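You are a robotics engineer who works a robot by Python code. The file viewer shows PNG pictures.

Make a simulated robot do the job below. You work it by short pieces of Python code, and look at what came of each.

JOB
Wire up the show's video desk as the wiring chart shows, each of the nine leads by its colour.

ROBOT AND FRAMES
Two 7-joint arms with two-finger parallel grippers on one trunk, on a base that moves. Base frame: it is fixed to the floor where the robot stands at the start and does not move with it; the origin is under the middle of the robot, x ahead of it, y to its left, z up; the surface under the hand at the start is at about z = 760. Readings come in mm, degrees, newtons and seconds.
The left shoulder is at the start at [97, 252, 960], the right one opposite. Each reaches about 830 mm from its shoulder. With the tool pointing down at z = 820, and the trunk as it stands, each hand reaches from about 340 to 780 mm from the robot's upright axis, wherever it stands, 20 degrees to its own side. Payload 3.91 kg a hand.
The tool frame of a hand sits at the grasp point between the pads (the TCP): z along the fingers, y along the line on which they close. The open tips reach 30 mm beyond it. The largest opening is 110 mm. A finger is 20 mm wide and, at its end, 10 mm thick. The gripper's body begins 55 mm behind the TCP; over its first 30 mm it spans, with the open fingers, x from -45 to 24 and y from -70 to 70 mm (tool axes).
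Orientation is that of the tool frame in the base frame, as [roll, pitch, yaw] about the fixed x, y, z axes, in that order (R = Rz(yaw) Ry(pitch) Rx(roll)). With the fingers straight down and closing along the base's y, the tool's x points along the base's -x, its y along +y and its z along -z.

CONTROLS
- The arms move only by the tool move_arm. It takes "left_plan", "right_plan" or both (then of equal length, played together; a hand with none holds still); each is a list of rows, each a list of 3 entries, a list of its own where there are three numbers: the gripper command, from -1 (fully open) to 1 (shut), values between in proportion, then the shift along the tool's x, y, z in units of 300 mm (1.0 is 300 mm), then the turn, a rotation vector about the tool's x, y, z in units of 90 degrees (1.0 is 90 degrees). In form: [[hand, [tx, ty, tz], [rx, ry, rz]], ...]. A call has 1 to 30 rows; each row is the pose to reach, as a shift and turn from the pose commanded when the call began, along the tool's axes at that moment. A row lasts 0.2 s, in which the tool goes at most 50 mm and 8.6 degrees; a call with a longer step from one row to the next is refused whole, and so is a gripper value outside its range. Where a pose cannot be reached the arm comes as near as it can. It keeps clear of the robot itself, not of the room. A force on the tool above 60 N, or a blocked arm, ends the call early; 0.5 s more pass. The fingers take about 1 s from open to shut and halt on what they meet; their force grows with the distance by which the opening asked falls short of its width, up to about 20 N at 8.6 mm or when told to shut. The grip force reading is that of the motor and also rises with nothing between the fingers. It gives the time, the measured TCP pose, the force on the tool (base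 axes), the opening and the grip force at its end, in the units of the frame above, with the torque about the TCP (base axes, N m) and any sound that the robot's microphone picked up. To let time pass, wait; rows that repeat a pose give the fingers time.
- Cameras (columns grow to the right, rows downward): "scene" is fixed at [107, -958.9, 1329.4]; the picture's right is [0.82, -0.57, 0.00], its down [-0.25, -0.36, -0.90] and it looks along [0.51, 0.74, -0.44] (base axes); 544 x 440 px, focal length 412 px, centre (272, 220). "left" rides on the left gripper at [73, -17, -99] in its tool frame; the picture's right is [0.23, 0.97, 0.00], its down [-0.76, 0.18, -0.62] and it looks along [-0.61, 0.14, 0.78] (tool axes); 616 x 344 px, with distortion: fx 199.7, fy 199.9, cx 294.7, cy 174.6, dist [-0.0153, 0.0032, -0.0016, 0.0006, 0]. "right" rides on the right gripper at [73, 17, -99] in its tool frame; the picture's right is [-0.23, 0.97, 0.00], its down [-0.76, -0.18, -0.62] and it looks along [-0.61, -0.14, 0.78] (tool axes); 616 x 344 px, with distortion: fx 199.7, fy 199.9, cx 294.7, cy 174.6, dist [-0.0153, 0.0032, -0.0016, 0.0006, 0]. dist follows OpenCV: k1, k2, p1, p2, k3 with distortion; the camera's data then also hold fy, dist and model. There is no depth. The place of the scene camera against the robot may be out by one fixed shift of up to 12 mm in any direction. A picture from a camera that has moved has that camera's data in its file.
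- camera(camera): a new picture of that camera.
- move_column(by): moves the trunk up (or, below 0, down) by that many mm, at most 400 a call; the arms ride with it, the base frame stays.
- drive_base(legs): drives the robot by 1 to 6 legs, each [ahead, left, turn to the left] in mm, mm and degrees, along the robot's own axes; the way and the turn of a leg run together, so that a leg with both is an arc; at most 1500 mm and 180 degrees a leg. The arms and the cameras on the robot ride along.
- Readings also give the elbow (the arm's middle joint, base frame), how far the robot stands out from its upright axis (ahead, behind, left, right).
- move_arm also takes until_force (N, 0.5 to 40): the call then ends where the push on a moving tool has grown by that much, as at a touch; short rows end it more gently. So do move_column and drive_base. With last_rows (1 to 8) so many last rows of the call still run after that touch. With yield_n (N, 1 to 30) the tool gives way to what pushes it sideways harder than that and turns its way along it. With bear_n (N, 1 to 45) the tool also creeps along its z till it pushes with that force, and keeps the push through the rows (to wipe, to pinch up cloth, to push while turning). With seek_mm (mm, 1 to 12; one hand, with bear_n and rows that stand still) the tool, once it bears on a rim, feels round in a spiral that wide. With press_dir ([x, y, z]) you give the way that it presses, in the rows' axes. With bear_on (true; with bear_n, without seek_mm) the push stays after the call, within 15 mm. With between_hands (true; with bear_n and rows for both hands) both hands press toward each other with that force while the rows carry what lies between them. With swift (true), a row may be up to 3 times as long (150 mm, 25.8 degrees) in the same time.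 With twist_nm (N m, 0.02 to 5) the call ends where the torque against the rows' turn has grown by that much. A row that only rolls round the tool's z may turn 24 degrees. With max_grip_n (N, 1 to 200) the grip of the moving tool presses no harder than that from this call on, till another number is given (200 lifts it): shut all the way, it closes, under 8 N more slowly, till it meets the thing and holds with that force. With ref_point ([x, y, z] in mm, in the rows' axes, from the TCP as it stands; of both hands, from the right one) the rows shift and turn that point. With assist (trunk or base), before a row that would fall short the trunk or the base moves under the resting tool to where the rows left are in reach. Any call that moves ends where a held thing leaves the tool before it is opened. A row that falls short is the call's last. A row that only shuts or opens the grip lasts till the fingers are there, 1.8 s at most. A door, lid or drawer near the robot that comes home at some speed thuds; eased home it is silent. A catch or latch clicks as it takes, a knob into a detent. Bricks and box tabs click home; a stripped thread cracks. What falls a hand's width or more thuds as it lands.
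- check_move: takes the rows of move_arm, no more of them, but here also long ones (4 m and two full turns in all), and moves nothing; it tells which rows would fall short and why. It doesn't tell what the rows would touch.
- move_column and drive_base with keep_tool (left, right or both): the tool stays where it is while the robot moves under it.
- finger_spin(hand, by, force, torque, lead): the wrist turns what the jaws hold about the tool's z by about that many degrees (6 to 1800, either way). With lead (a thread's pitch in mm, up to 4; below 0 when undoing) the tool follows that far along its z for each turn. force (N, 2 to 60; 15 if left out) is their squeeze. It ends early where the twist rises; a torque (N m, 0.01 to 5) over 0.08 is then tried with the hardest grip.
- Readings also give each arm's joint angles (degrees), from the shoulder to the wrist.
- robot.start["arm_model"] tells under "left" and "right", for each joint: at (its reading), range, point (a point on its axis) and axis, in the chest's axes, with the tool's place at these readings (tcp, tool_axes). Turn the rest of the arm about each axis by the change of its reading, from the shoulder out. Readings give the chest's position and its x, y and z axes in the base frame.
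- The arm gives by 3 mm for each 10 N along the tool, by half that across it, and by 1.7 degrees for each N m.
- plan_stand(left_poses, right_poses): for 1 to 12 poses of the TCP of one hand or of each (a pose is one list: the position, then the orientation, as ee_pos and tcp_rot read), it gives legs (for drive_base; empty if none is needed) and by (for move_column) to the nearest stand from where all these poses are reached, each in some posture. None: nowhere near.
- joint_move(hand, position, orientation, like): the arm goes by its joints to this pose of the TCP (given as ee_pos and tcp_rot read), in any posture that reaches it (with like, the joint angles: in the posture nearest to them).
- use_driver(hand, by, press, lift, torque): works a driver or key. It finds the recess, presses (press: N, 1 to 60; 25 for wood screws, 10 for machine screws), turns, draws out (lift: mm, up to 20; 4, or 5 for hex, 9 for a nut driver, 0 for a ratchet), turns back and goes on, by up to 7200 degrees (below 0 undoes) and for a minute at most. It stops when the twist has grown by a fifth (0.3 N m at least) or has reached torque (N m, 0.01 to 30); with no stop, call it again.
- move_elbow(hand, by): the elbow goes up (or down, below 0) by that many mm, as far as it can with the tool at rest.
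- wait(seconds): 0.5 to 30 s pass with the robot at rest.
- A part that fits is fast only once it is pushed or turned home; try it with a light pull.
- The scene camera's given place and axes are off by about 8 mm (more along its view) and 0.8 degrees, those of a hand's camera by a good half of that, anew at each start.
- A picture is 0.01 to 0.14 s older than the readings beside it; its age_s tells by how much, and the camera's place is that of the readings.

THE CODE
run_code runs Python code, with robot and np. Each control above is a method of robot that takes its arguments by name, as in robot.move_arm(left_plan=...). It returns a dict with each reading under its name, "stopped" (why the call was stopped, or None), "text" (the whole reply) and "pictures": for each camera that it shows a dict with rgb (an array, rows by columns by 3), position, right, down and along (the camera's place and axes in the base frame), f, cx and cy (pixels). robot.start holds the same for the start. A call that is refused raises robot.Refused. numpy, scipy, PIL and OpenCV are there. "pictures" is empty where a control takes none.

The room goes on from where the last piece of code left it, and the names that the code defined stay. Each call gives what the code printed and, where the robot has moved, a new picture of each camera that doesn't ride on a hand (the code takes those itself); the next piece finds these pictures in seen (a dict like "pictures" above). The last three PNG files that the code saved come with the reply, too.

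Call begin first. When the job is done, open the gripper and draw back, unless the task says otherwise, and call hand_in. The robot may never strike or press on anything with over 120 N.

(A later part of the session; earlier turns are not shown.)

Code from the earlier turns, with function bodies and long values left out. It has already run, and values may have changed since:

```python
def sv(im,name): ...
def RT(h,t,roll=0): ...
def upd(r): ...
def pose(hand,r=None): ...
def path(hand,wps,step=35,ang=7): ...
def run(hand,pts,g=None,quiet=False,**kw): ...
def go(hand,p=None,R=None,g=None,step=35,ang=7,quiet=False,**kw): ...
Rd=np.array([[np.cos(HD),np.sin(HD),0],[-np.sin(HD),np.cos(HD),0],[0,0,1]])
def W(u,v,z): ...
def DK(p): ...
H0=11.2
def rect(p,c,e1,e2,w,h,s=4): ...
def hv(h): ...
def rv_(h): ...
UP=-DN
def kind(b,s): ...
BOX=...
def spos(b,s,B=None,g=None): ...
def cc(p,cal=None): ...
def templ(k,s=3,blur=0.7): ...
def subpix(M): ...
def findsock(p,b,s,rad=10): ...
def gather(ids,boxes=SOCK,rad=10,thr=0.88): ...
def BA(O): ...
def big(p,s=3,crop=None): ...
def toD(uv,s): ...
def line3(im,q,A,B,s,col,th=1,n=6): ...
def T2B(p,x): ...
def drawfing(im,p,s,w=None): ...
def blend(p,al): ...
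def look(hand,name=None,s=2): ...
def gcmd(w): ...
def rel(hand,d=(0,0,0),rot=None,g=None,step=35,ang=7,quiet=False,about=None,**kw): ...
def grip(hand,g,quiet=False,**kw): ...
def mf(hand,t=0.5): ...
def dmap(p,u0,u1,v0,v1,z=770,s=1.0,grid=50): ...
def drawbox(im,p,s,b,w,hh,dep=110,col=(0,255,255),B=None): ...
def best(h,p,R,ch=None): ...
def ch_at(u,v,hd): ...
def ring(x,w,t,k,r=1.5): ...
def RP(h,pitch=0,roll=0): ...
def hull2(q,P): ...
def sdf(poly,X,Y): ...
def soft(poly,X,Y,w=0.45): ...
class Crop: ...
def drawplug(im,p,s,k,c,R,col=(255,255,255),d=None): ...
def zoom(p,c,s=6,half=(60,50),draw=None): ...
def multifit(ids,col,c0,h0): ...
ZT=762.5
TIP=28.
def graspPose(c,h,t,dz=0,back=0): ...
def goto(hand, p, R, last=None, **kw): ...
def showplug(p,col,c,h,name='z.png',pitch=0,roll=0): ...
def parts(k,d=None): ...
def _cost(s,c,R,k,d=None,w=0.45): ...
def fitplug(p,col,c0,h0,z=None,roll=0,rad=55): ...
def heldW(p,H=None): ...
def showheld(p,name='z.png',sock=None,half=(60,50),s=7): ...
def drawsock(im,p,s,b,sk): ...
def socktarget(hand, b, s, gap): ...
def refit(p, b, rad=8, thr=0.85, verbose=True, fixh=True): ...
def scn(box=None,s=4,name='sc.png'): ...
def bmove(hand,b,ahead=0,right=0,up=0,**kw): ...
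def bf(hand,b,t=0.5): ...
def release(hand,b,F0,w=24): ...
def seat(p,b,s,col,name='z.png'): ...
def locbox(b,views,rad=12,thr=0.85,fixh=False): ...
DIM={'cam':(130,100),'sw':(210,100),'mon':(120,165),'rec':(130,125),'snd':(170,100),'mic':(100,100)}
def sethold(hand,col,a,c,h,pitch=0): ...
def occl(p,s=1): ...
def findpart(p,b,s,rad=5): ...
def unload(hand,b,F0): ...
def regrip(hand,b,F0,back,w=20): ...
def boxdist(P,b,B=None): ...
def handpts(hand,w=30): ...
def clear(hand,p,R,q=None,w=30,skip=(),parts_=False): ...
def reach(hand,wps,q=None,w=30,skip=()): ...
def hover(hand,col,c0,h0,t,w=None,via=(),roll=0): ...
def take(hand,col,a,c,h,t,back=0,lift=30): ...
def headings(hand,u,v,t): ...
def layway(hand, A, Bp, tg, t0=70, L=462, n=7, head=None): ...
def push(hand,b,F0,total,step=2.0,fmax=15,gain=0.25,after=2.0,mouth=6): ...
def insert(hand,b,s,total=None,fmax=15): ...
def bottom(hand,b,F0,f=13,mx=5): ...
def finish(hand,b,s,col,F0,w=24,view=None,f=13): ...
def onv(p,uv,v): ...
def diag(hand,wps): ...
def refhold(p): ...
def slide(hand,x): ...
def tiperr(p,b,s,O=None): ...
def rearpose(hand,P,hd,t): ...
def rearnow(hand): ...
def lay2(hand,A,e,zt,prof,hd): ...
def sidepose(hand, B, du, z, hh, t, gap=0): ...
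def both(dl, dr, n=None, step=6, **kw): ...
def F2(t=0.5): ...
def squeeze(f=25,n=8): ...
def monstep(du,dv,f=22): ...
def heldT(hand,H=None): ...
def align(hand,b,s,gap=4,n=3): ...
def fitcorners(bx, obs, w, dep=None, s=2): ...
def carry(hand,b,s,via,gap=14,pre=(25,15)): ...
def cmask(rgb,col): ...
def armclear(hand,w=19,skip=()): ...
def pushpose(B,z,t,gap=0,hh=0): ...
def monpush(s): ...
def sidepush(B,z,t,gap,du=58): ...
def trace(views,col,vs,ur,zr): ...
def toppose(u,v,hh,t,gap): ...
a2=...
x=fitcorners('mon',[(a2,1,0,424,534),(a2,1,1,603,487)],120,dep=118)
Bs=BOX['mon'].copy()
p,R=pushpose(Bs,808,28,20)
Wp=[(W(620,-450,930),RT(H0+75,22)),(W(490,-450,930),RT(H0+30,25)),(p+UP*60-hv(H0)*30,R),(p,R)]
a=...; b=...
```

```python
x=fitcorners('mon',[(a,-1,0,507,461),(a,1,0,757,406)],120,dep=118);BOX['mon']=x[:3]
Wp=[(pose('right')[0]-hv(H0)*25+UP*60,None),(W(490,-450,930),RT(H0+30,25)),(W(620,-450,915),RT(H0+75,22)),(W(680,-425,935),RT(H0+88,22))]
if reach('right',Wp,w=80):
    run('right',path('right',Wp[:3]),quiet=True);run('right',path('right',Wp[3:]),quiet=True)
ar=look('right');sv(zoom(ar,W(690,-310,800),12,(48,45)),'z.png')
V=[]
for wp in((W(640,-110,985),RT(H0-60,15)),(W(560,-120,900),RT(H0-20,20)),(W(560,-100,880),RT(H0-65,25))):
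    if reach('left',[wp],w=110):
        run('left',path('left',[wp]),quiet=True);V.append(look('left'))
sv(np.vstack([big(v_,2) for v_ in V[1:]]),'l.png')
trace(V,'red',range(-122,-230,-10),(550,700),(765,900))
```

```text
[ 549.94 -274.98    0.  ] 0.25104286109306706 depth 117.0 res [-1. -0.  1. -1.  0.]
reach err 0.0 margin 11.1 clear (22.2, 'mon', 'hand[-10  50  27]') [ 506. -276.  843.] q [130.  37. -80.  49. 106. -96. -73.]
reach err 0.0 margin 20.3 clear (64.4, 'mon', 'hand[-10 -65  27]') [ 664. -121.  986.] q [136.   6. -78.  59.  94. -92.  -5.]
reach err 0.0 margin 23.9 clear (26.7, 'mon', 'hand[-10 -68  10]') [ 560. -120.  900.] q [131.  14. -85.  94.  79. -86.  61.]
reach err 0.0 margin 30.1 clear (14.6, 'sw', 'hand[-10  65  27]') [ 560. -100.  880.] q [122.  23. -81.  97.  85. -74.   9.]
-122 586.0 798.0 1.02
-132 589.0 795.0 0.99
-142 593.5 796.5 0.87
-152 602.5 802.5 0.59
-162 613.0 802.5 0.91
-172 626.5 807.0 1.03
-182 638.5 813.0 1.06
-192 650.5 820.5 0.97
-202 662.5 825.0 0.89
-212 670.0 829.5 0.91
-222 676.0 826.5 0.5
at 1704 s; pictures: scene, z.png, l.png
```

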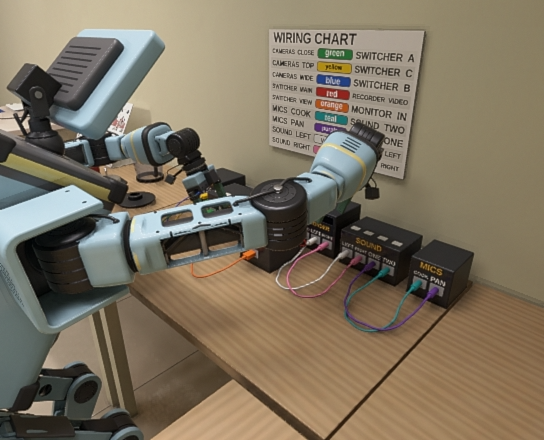

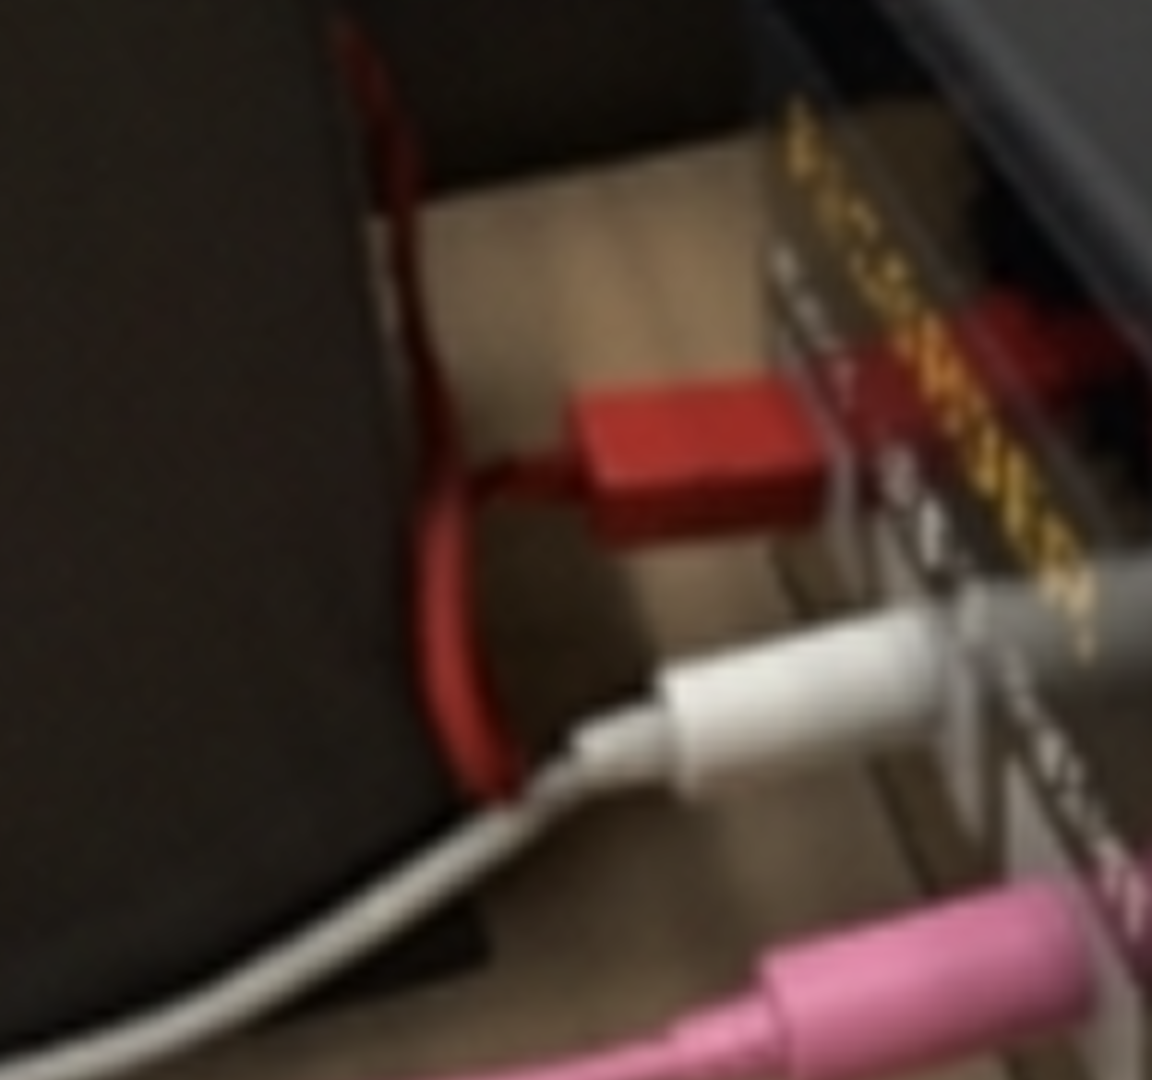

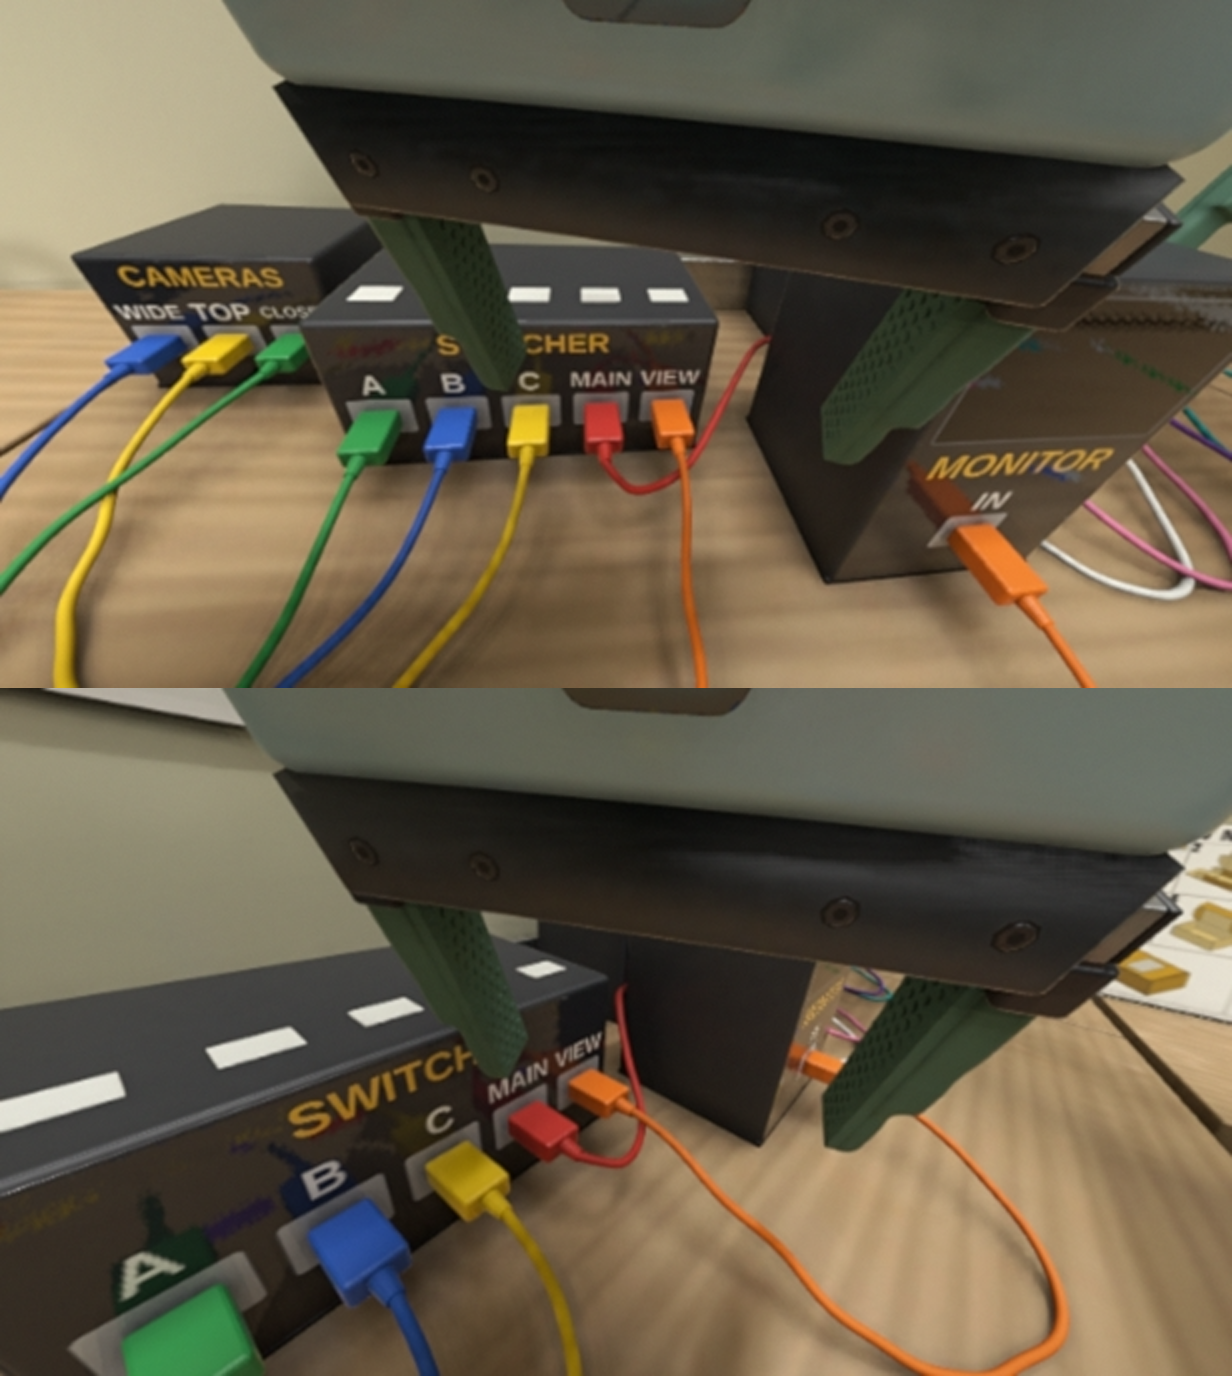

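```python
import inspect
pl=look('left','l.png',2); pr=look('right','r.png',2); ps=scn(None,2,'sc.png')
print(DK(pose('left')[0]),DK(pose('right')[0]))
```

```text
[ 560.85 -101.06  879.4 ] [ 678.99 -426.    935.7 ]
at 1705 s; pictures: scene, l.png, r.png, sc.png
```

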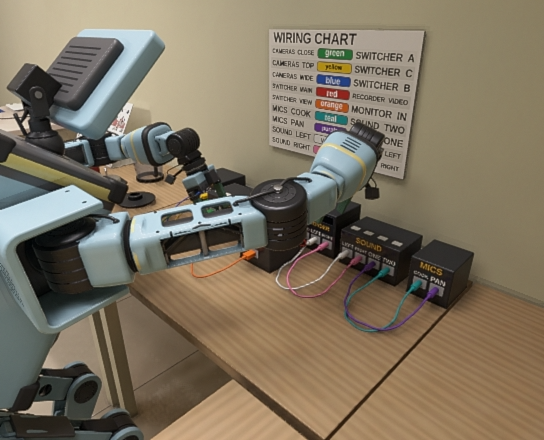

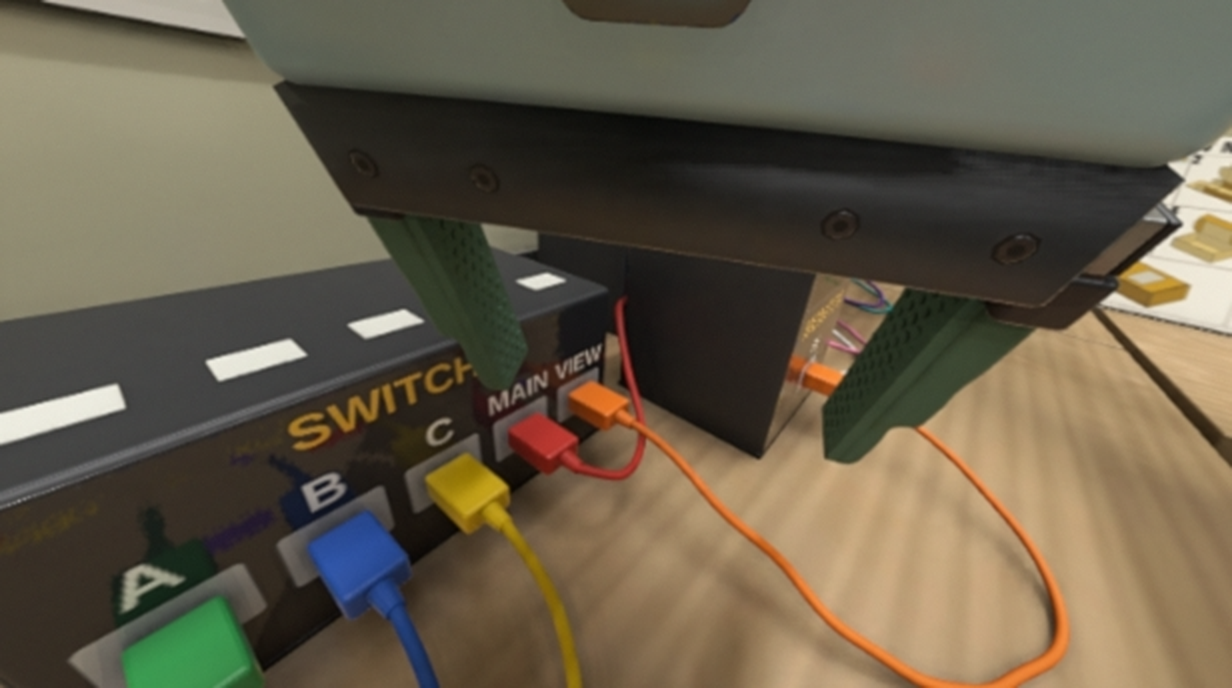

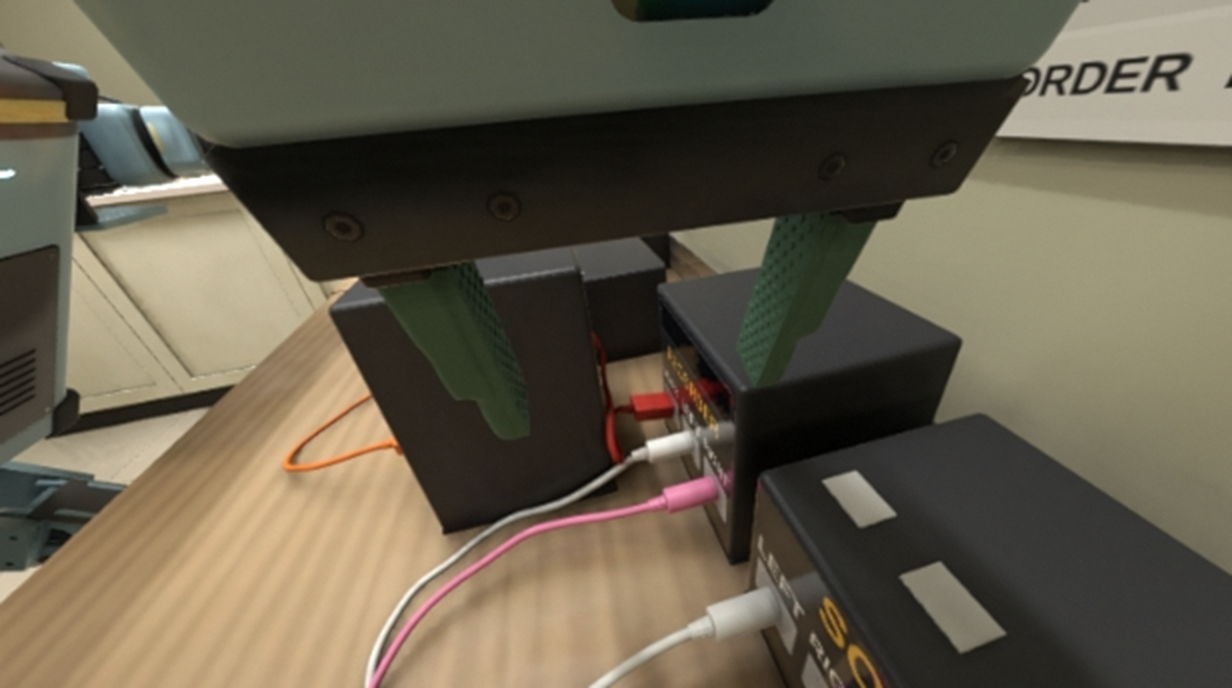

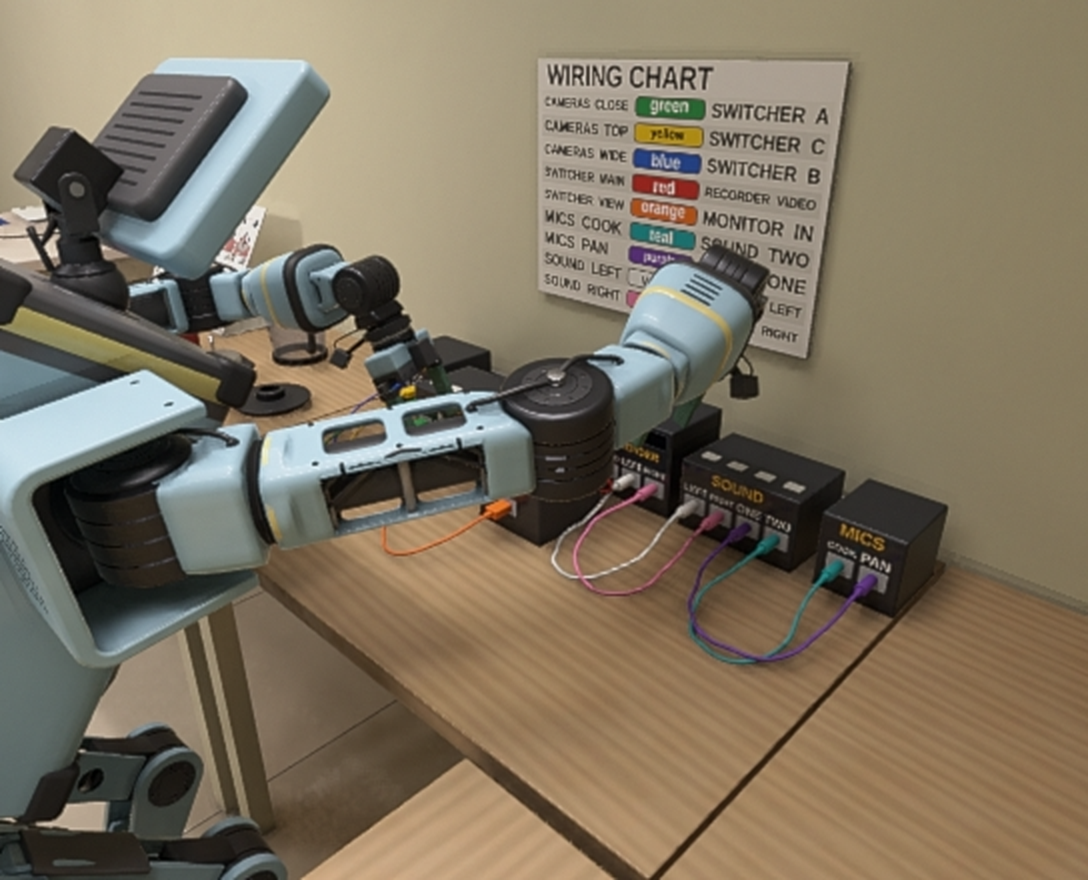

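```python
sv(zoom(pr,W(685,-304,800),10,(55,45)),'a.png')
sv(zoom(pl,W(615,-150,805),7,(75,60)),'b.png')
print(DIM, TIP)
```

```text
{'cam': (130, 100), 'sw': (210, 100), 'mon': (120, 170), 'rec': (130, 125), 'snd': (170, 100), 'mic': (100, 100)} 28.0
at 1705 s; pictures: a.png, b.png
```

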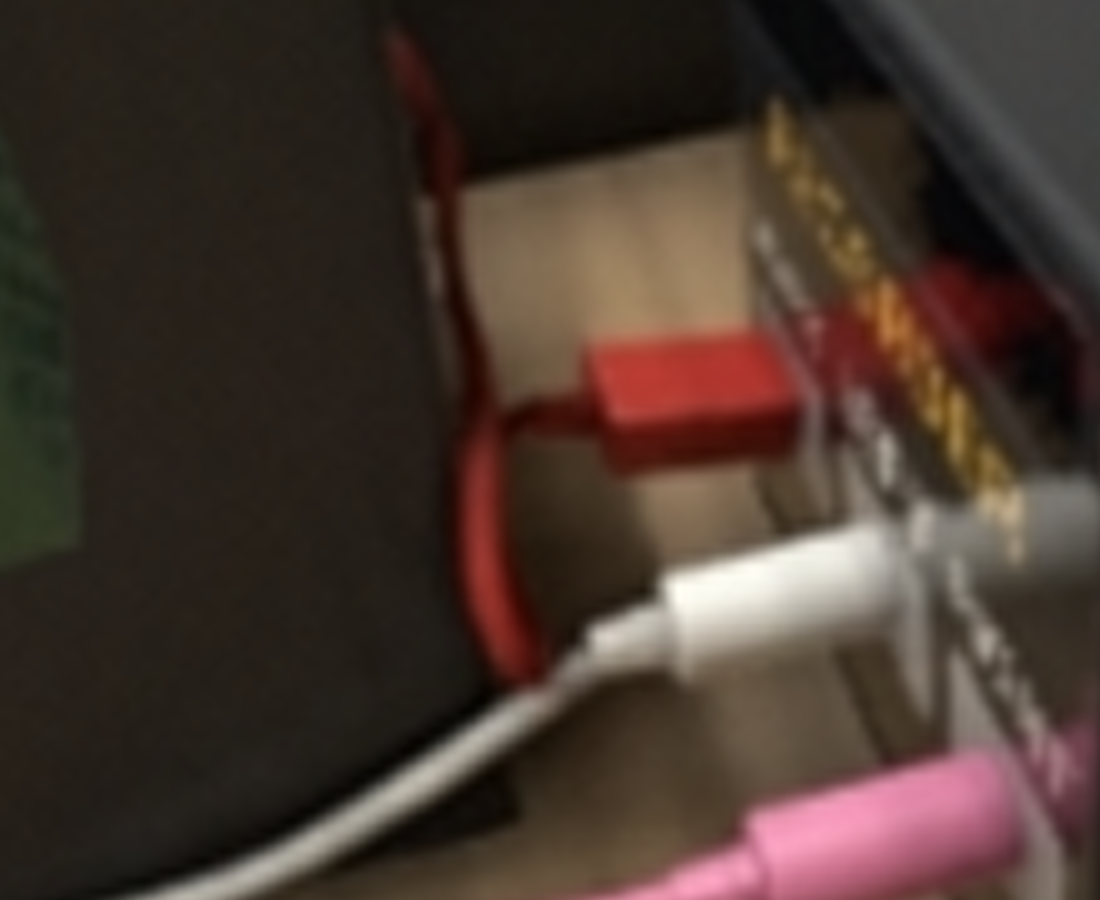

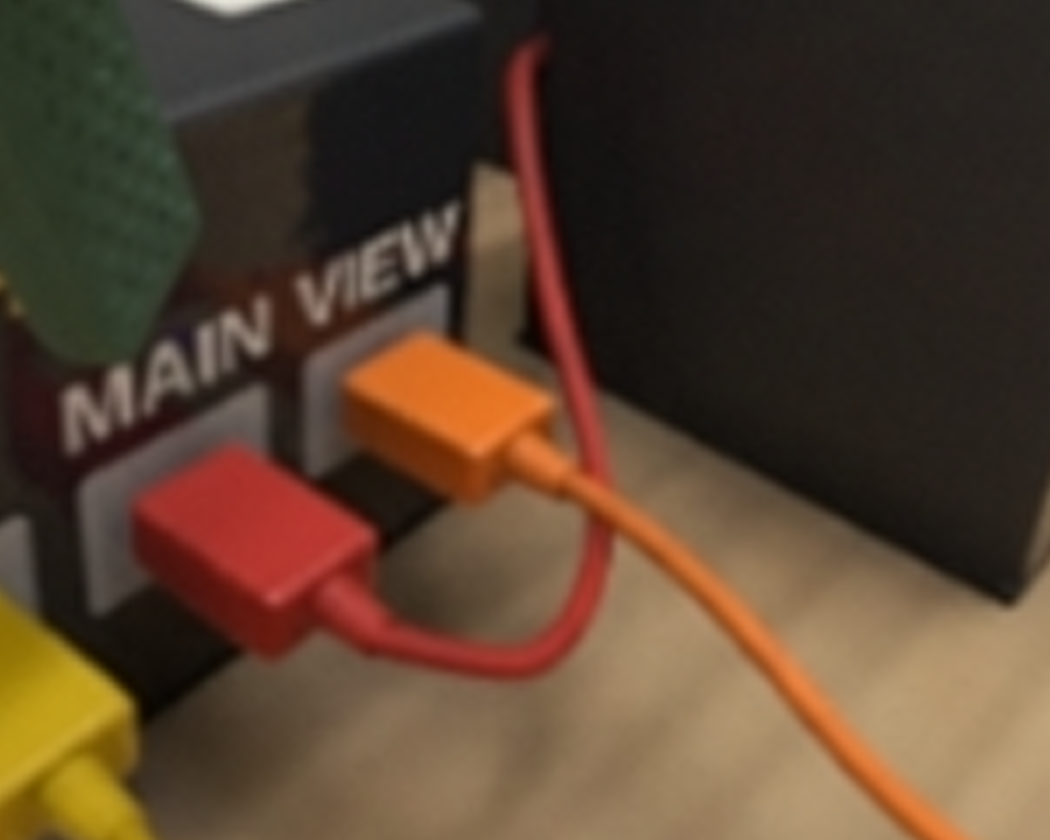

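```python
CAB=np.array([(593,-142,796),(613,-162,802),(626,-172,807),(638,-182,813),(650,-192,820),(662,-202,825),(670,-212,829)],float)
def densepts(hand,w):
    L=[]
    for sg in(-1,1):
        for z in np.arange(-52,29,5.):
            t=np.interp(z,[-50,-30,-10,10,27],[22,19,16,13,10])
            for x in(-10,-3,3,10):
                for y in(0,t/2,t): L.append((x,sg*(w/2+y),z,0))
    hw=max(54,w/2+18)
    for z in(-55,-62,-70,-78,-85,-95,-105,-118,-130):
        for x in np.linspace(-45,24,9):
            for y in np.linspace(-1,1,13):
                if z==-55 or x in(-45,24) or abs(y)==1: L.append((x,y*(hw if z>-80 else 56),z,0))
    L.append((79,19 if hand=='right' else -15,-107,32));L.append((50,0,-130,25));L+=[(0,0,-150,40),(0,0,-190,55)]
    return np.array(L,float)
def aabb(Pd,lo,hi):
    c=(np.array(lo)+hi)/2;Q=np.abs(Pd-c)-(np.array(hi)-lo)/2
    return np.linalg.norm(np.maximum(Q,0),axis=1)+np.minimum(Q.max(1),0)
PL={'or':((614,-157,794),(642,-135,807)),'or2':((600,-150,796),(614,-142,804)),'red':((614,-117,794),(642,-95,807))}
def clr2(hand,p,R,H):
    P=p+H[:,:3]@R.T;Pd=P@Rd.T;o={}
    for b in('sw','mon'): o[b]=(boxdist(P,b)-H[:,3]).min()
    for k,(lo,hi) in PL.items(): o[k]=(aabb(Pd,lo,hi)-H[:,3]).min()
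    o['desk']=(P[:,2]-H[:,3]).min()-ZT
    return o
Hd=densepts('left',14)
res=[]
for s in np.arange(1.0,4.1,0.5):
    i=int(s);c=CAB[i]+(CAB[i+1]-CAB[i])*(s-i);d=CAB[i+1]-CAB[i];d=Rd.T@d/np.linalg.norm(d)
    for hh in range(-80,1,10):
        for t in range(20,71,10):
            for roll in(-30,-15,0,15,30):
                R=RT(H0+hh,t,roll)
                if abs(R[:,1]@d)>0.35 or abs(R[:,2]@d)>0.75: continue
                for x in(-4,0,4):
                    p=W(*c)-R@np.array([x,0,20])
                    o=clr2('left',p,R,Hd);res.append((min(o.values()),s,hh,t,roll,x,round(R[:,1]@d,2),{k:round(v) for k,v in o.items()}))
res.sort(key=lambda r:-r[0])
for r in res[:20]: print(r)
```

```text
(np.float64(0.6097877022611726), np.float64(2.0), -40, 60, 30, 4, np.float64(0.18), {'sw': 1, 'mon': 10, 'or': 3, 'or2': 12, 'red': 32, 'desk': 4})
(np.float64(-0.018398178661172437), np.float64(2.0), -50, 60, 30, 4, np.float64(0.32), {'sw': 0, 'mon': 20, 'or': 4, 'or2': 11, 'red': 30, 'desk': 4})
(np.float64(-0.10290634521214059), np.float64(2.0), -50, 60, 30, 0, np.float64(0.32), {'sw': 0, 'mon': 23, 'or': 0, 'or2': 7, 'red': 26, 'desk': 1})
(np.float64(-0.15407220875861327), np.float64(2.0), -50, 50, 30, 0, np.float64(0.32), {'sw': 0, 'mon': 13, 'or': 1, 'or2': 11, 'red': 32, 'desk': 23})
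(np.float64(-0.2369157726860749), np.float64(2.0), -40, 60, 30, 0, np.float64(0.18), {'sw': 0, 'mon': 12, 'or': 0, 'or2': 8, 'red': 28, 'desk': 1})
(np.float64(-0.26853524815251717), np.float64(2.0), -50, 50, 30, 4, np.float64(0.32), {'sw': 0, 'mon': 10, 'or': 4, 'or2': 14, 'red': 36, 'desk': 26})
(np.float64(-0.42790172499206847), np.float64(2.0), -50, 40, 30, 0, np.float64(0.32), {'sw': 0, 'mon': 1, 'or': 0, 'or2': 13, 'red': 35, 'desk': 25})
(np.float64(-0.4689110867544741), np.float64(1.5), -50, 60, 30, 4, np.float64(0.32), {'sw': 6, 'mon': 25, 'or': 0, 'or2': 6, 'red': 25, 'desk': 1})
(np.float64(-0.8531426094025107), np.float64(1.5), -50, 50, 30, 4, np.float64(0.32), {'sw': 5, 'mon': 18, 'or': -1, 'or2': 8, 'red': 30, 'desk': 23})
(np.float64(-1.0022970563183833), np.float64(2.0), -40, 60, 15, 4, np.float64(0.1), {'sw': -1, 'mon': 13, 'or': 0, 'or2': 10, 'red': 26, 'desk': 7})
(np.float64(-1.2267749314993637), np.float64(2.0), -50, 60, 15, 4, np.float64(0.25), {'sw': -1, 'mon': 20, 'or': 1, 'or2': 11, 'red': 25, 'desk': 7})
(np.float64(-1.2921142717504637), np.float64(2.0), -40, 50, 15, 4, np.float64(0.1), {'sw': -1, 'mon': 3, 'or': 0, 'or2': 13, 'red': 31, 'desk': 31})
(np.float64(-1.3466615019442543), np.float64(2.0), -50, 50, 15, 0, np.float64(0.25), {'sw': -1, 'mon': 18, 'or': -1, 'or2': 10, 'red': 27, 'desk': 28})
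(np.float64(-1.372203525472969), np.float64(2.0), -50, 50, 15, 4, np.float64(0.25), {'sw': -1, 'mon': 15, 'or': 2, 'or2': 13, 'red': 30, 'desk': 31})
(np.float64(-1.374301168680205), np.float64(2.0), -40, 50, 30, 0, np.float64(0.18), {'sw': -1, 'mon': 0, 'or': -1, 'or2': 11, 'red': 33, 'desk': 23})
(np.float64(-1.7122112617731347), np.float64(2.0), -60, 60, 0, 4, np.float64(0.32), {'sw': -2, 'mon': 22, 'or': -2, 'or2': 11, 'red': 18, 'desk': 11})
(np.float64(-1.76945670143742), np.float64(2.0), -50, 40, 15, 4, np.float64(0.25), {'sw': -2, 'mon': 3, 'or': 1, 'or2': 16, 'red': 34, 'desk': 30})
(np.float64(-1.7731228955597516), np.float64(2.0), -50, 50, 0, 4, np.float64(0.17), {'sw': -2, 'mon': 20, 'or': -1, 'or2': 12, 'red': 24, 'desk': 35})
(np.float64(-1.7947546457527537), np.float64(2.0), -30, 60, 30, 4, np.float64(0.04), {'sw': 0, 'mon': -2, 'or': 1, 'or2': 13, 'red': 34, 'desk': 4})
(np.float64(-1.8360571840262025), np.float64(2.0), -50, 40, 15, 0, np.float64(0.25), {'sw': -1, 'mon': 6, 'or': -2, 'or2': 12, 'red': 31, 'desk': 28})
at 1705 s; pictures: none, as the robot has not moved
```

```python
PL['red2']=((598,-111,796),(614,-102,804));PL['yel']=((600,-77,794),(642,-55,807));PL['orc']=((560,-160,780),(600,-145,803))
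def search(cands,hs,ts,rolls,w,zg=20,n=12,ymax=0.35):
    Hd=densepts('left',w);res=[]
    for c,d in cands:
        d=Rd.T@np.array(d,float);d/=np.linalg.norm(d)
        for hh in hs:
            for t in ts:
                for roll in rolls:
                    R=RT(H0+hh,t,roll)
                    if abs(R[:,1]@d)>ymax: continue
                    for x in(-3,0,3):
                        p=W(*c)-R@np.array([x,0,zg])
                        o=clr2('left',p,R,Hd);res.append((round(min(o.values()),1),c,hh,t,roll,x,round(float(R[:,1]@d),2),{k:round(v) for k,v in o.items()},p,R))
    res.sort(key=lambda r:-r[0])
    for r in res[:n]:
        q,e,mg=best('left',r[8],r[9]);print(r[:8],'ik %.1f %.0f'%(e,mg))
    return res
r1=search([((588,-127,797),(7,-20,-2))],range(-100,-49,10),(10,15,20,25,30),(-20,-10,0,10,20),14)
print()
r2=search([((638,-182,813),(12,-10,6)),((644,-187,816),(12,-10,7))],range(-60,1,10),(30,40,50,60,70,80),(-90,-70,-50,50,70,90),16,ymax=0.75)
```

```text
(np.float64(4.3), (588, -127, 797), -90, 10, 10, 0, 0.31, {'sw': 18, 'mon': 56, 'or': 8, 'or2': 4, 'red': 8, 'red2': 5, 'yel': 38, 'orc': 7, 'desk': 22}) ik 0.0 35
(np.float64(4.2), (588, -127, 797), -90, 10, 0, 0, 0.33, {'sw': 4, 'mon': 56, 'or': 7, 'or2': 5, 'red': 6, 'red2': 5, 'yel': 38, 'orc': 7, 'desk': 25}) ik 0.0 32
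(np.float64(3.8), (588, -127, 797), -90, 10, 20, 0, 0.28, {'sw': 33, 'mon': 56, 'or': 8, 'or2': 4, 'red': 7, 'red2': 5, 'yel': 38, 'orc': 7, 'desk': 20}) ik 0.0 37
(np.float64(3.5), (588, -127, 797), -90, 15, 10, 0, 0.31, {'sw': 15, 'mon': 64, 'or': 8, 'or2': 3, 'red': 8, 'red2': 5, 'yel': 36, 'orc': 6, 'desk': 21}) ik 0.0 38
(np.float64(3.3), (588, -127, 797), -90, 15, 20, 0, 0.28, {'sw': 30, 'mon': 64, 'or': 8, 'or2': 3, 'red': 7, 'red2': 5, 'yel': 37, 'orc': 6, 'desk': 19}) ik 0.0 40
(np.float64(2.9), (588, -127, 797), -90, 20, 10, 0, 0.31, {'sw': 13, 'mon': 71, 'or': 9, 'or2': 3, 'red': 7, 'red2': 4, 'yel': 34, 'orc': 6, 'desk': 21}) ik 0.0 41
(np.float64(2.9), (588, -127, 797), -90, 20, 20, 0, 0.28, {'sw': 27, 'mon': 71, 'or': 8, 'or2': 3, 'red': 7, 'red2': 4, 'yel': 35, 'orc': 6, 'desk': 18}) ik 0.0 43
(np.float64(2.9), (588, -127, 797), -80, 10, 20, 0, 0.12, {'sw': 35, 'mon': 49, 'or': 6, 'or2': 6, 'red': 9, 'red2': 3, 'yel': 36, 'orc': 5, 'desk': 20}) ik 0.0 35
(np.float64(2.9), (588, -127, 797), -80, 15, 20, 0, 0.12, {'sw': 35, 'mon': 56, 'or': 7, 'or2': 5, 'red': 8, 'red2': 3, 'yel': 35, 'orc': 4, 'desk': 19}) ik 0.0 38
(np.float64(2.7), (588, -127, 797), -90, 10, 20, -3, 0.28, {'sw': 32, 'mon': 59, 'or': 8, 'or2': 7, 'red': 7, 'red2': 3, 'yel': 35, 'orc': 10, 'desk': 19}) ik 0.0 37
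(np.float64(2.6), (588, -127, 797), -90, 25, 10, 0, 0.31, {'sw': 11, 'mon': 75, 'or': 8, 'or2': 3, 'red': 7, 'red2': 3, 'yel': 32, 'orc': 6, 'desk': 20}) ik 0.0 43
(np.float64(2.6), (588, -127, 797), -90, 25, 20, 0, 0.28, {'sw': 24, 'mon': 75, 'or': 8, 'or2': 3, 'red': 7, 'red2': 4, 'yel': 33, 'orc': 6, 'desk': 18}) ik 0.0 45

(np.float64(-1.2), (638, -182, 813), -60, 40, 70, 0, 0.45, {'sw': -1, 'mon': 0, 'or': 12, 'or2': 18, 'red': 51, 'red2': 44, 'yel': 44, 'orc': -1, 'desk': 14}) ik 0.0 27
(np.float64(-1.4), (638, -182, 813), 0, 50, -50, -3, -0.66, {'sw': -1, 'mon': 9, 'or': -1, 'or2': 2, 'red': 18, 'red2': 10, 'yel': 18, 'orc': 1, 'desk': 27}) ik 0.0 40
(np.float64(-1.5), (644, -187, 816), 0, 40, -50, -3, -0.69, {'sw': -1, 'mon': 5, 'or': 2, 'or2': 8, 'red': 13, 'red2': 8, 'yel': 24, 'orc': 11, 'desk': 30}) ik 0.0 41
(np.float64(-1.7), (638, -182, 813), 0, 30, -50, -3, -0.66, {'sw': -2, 'mon': 11, 'or': -1, 'or2': 4, 'red': 11, 'red2': 9, 'yel': 18, 'orc': 11, 'desk': 28}) ik 0.0 43
(np.float64(-1.7), (644, -187, 816), -10, 60, -50, -3, -0.6, {'sw': -2, 'mon': 5, 'or': 0, 'or2': 2, 'red': 10, 'red2': 2, 'yel': 18, 'orc': 1, 'desk': 21}) ik 0.0 40
(np.float64(-1.7), (644, -187, 816), 0, 50, -50, -3, -0.69, {'sw': -2, 'mon': 4, 'or': 2, 'or2': 6, 'red': 16, 'red2': 8, 'yel': 24, 'orc': 4, 'desk': 30}) ik 0.0 39
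(np.float64(-1.8), (644, -187, 816), -60, 50, 50, 3, 0.52, {'sw': -2, 'mon': 4, 'or': 18, 'or2': 23, 'red': 39, 'red2': 28, 'yel': 22, 'orc': -1, 'desk': 25}) ik 0.0 35
(np.float64(-1.9), (638, -182, 813), 0, 40, -50, -3, -0.66, {'sw': -2, 'mon': 10, 'or': -1, 'or2': 3, 'red': 13, 'red2': 8, 'yel': 18, 'orc': 6, 'desk': 27}) ik 0.0 42
(np.float64(-2.0), (638, -182, 813), -60, 50, 50, 3, 0.48, {'sw': -2, 'mon': 11, 'or': 13, 'or2': 18, 'red': 45, 'red2': 35, 'yel': 28, 'orc': 3, 'desk': 22}) ik 0.0 36
(np.float64(-2.2), (644, -187, 816), -50, 60, 50, 3, 0.42, {'sw': -2, 'mon': 2, 'or': 17, 'or2': 22, 'red': 41, 'red2': 28, 'yel': 25, 'orc': -2, 'desk': 9}) ik 0.0 34
(np.float64(-2.5), (638, -182, 813), -60, 40, 50, 3, 0.48, {'sw': -2, 'mon': -3, 'or': 17, 'or2': 24, 'red': 54, 'red2': 46, 'yel': 45, 'orc': 9, 'desk': 30}) ik 0.0 30
(np.float64(-2.5), (638, -182, 813), -10, 40, -50, -3, -0.57, {'sw': -2, 'mon': 11, 'or': -2, 'or2': 1, 'red': 6, 'red2': 3, 'yel': 13, 'orc': 10, 'desk': 27}) ik 0.0 45
at 1705 s; pictures: none, as the robot has not moved
```

```python
RU=RT(H0-86,15,12); pU=W(588,-127,797)-RU@np.array([0,0,20])
print(DK(pU))
p0,R0=pose('left')
go('left',W(545,-100,895),R0,g=gcmd(15),quiet=True)
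grip('left',gcmd(15),quiet=True,max_grip_n=200)
wps=[(pU+W(-15,5,55),RU),(pU+W(0,0,30),RU)]
if reach('left',wps,w=15):
    run('left',path('left',wps,step=20,ang=5))
pl=look('left','l.png',2)
def drawf(p,P,R,w):
    def d(im,s):
        q=cc(p)
        for sg in(-1,1):
            C=[P+R@np.array([x,sg*(w/2+y),28]) for x,y in((-10,0),(10,0),(10,10),(-10,10))]
            for i in range(4): line3(im,q,C[i],C[(i+1)%4],s,(0,255,255))
        for a,b in zip(CAB2[:-1],CAB2[1:]): line3(im,q,W(*a),W(*b),s,(255,255,0))
    return d
CAB2=np.r_[[(603,-106,800),(590,-112,799),(586,-122,798)],CAB]
sv(zoom(pl,W(595,-130,800),7,(75,60),drawf(pl,pU+W(0,0,8),RU,15)),'b.png')
```

```text
[ 583.63 -122.12  815.9 ]
reach err 0.0 margin 36.1 clear (36.1, 'sw', 'hand[10 17 27]') [ 584. -122.  846.] q [123.  15. -86.  88.  80. -76. -14.]
t=1708.2 stopped=None
 left p=[595.7, -7.7, 845.5] rpy=[167.9, 14.7, 102.3] F=[-0.2, -0.1, 0.3] T=[-0.05, -0.01, 0.0] w=15.6 gf=0.0 q=[122.3, 14.8, -84.9, 88.2, 79.4, -76.9, -13.8]
 extra: {"left joints allow a turn about the tool's z of": [150.0, -190.0]}
at 1709 s; pictures: scene, l.png, b.png
```

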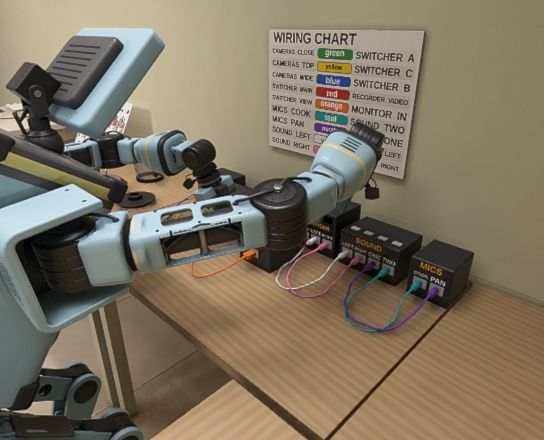

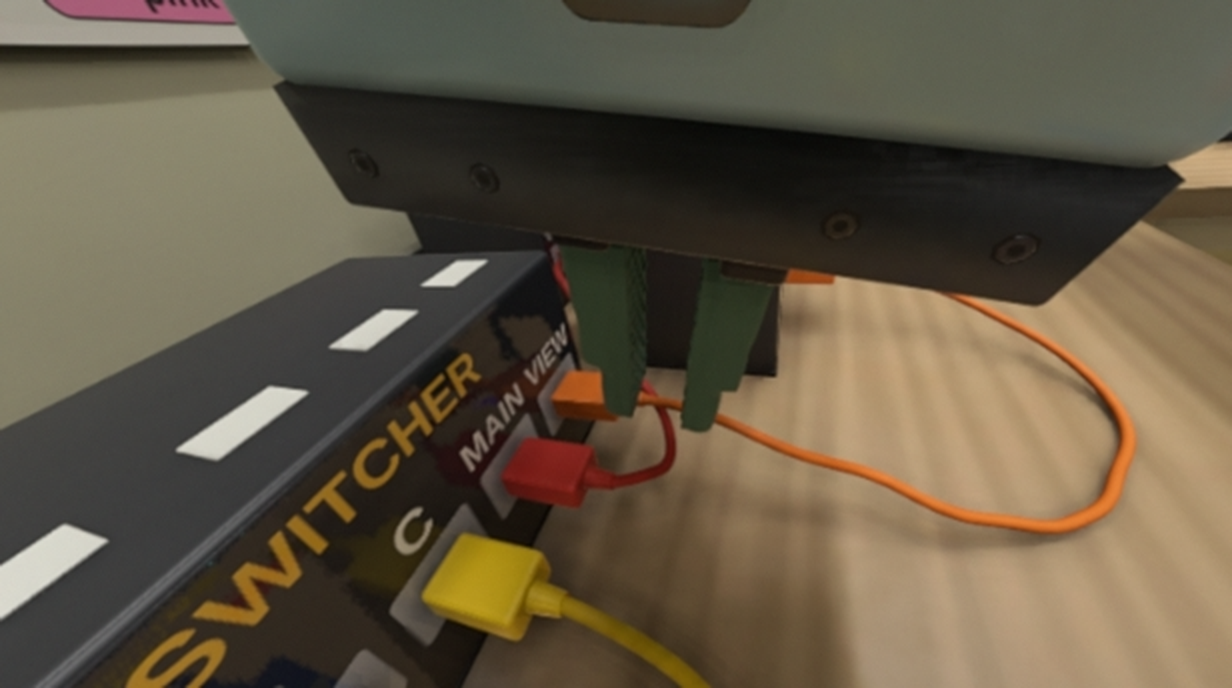

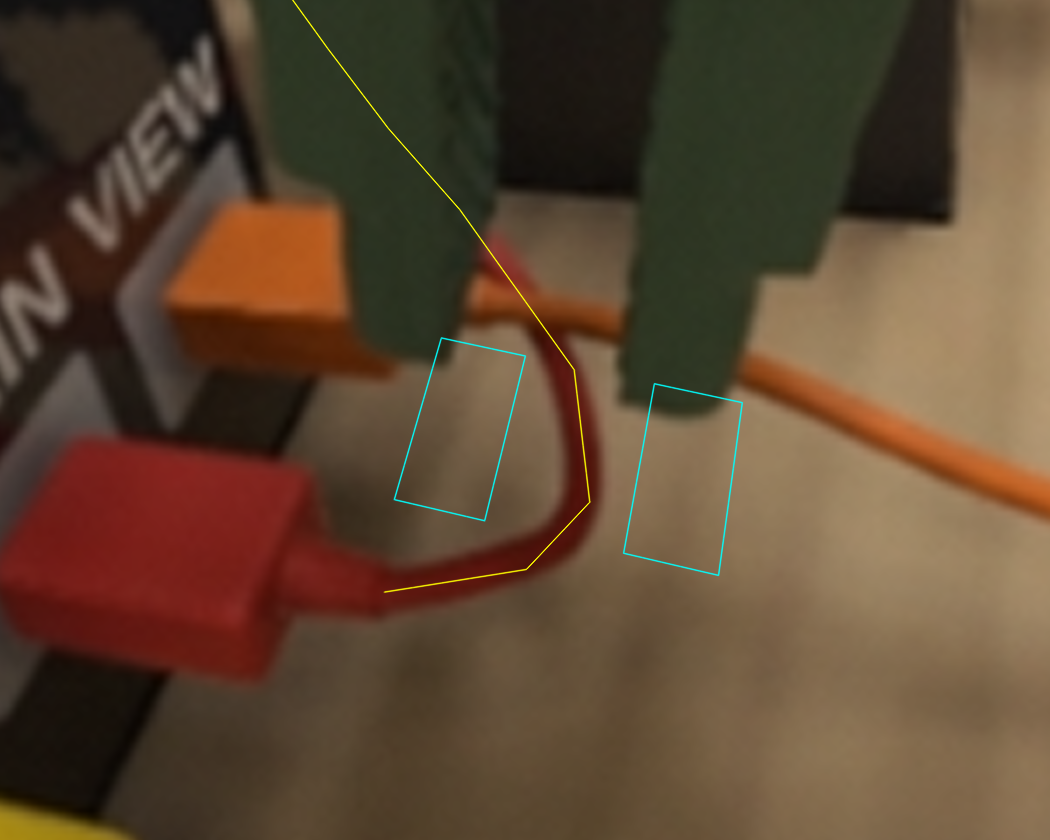

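```python
go('left',pU+W(0,0,-4),RU,step=6,until_force=2.5)
F0=Rd@mf('left');print('F0',F0.round(2),DK(pose('left')[0]))
for k in range(4):
    r=rel('left',W(-6,1,0),step=3,quiet=True,until_force=2.5)
    F=Rd@mf('left')-F0;print(DK(pose('left')[0]).round(1),F.round(2))
    if r['stopped'] or np.linalg.norm(F)>2.5: break
pl=look('left','l.png',2);pr=look('right')
sv(zoom(pl,W(585,-130,800),7,(75,60)),'b.png');sv(zoom(pr,W(685,-304,800),10,(55,45)),'a.png')
```

```text
t=1710.4 stopped=None
 left p=[597.3, -7.8, 812.7] rpy=[167.7, 14.8, 102.1] F=[-0.9, 0.6, 0.3] T=[-0.04, -0.04, 0.0] w=15.6 gf=0.0 q=[119.1, 14.9, -86.4, 87.8, 76.4, -74.4, -13.9]
 extra: {"left joints allow a turn about the tool's z of": [160.0, -220.0]}
F0 [0.01 0.09 0.33] [ 584.33 -123.55  812.8 ]
t=1712.2 stopped=stopped in row 3 (left hand): the force on the tool changed by as much as was asked; the commanded pose now lies on the row's line, as far along as the tool got
 left p=[593.9, -7.5, 812.5] rpy=[167.7, 14.8, 102.1] F=[2.4, 0.4, 1.5] T=[0.01, -0.03, 0.02] w=15.7 gf=0.8 q=[119.9, 15.2, -87.5, 88.7, 76.9, -73.7, -13.1]
 extra: {"left joints allow a turn about the tool's z of": [160.0, -220.0], 'stopped in row 3 (left hand)': "the force on the tool changed by as much as was asked; the commanded pose now lies on the row's line, as far along as the tool got"}
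[ 581.  -122.8  812.4] [ 2.23  0.03 -0.11]
at 1714 s; pictures: scene, l.png, b.png, a.png
```

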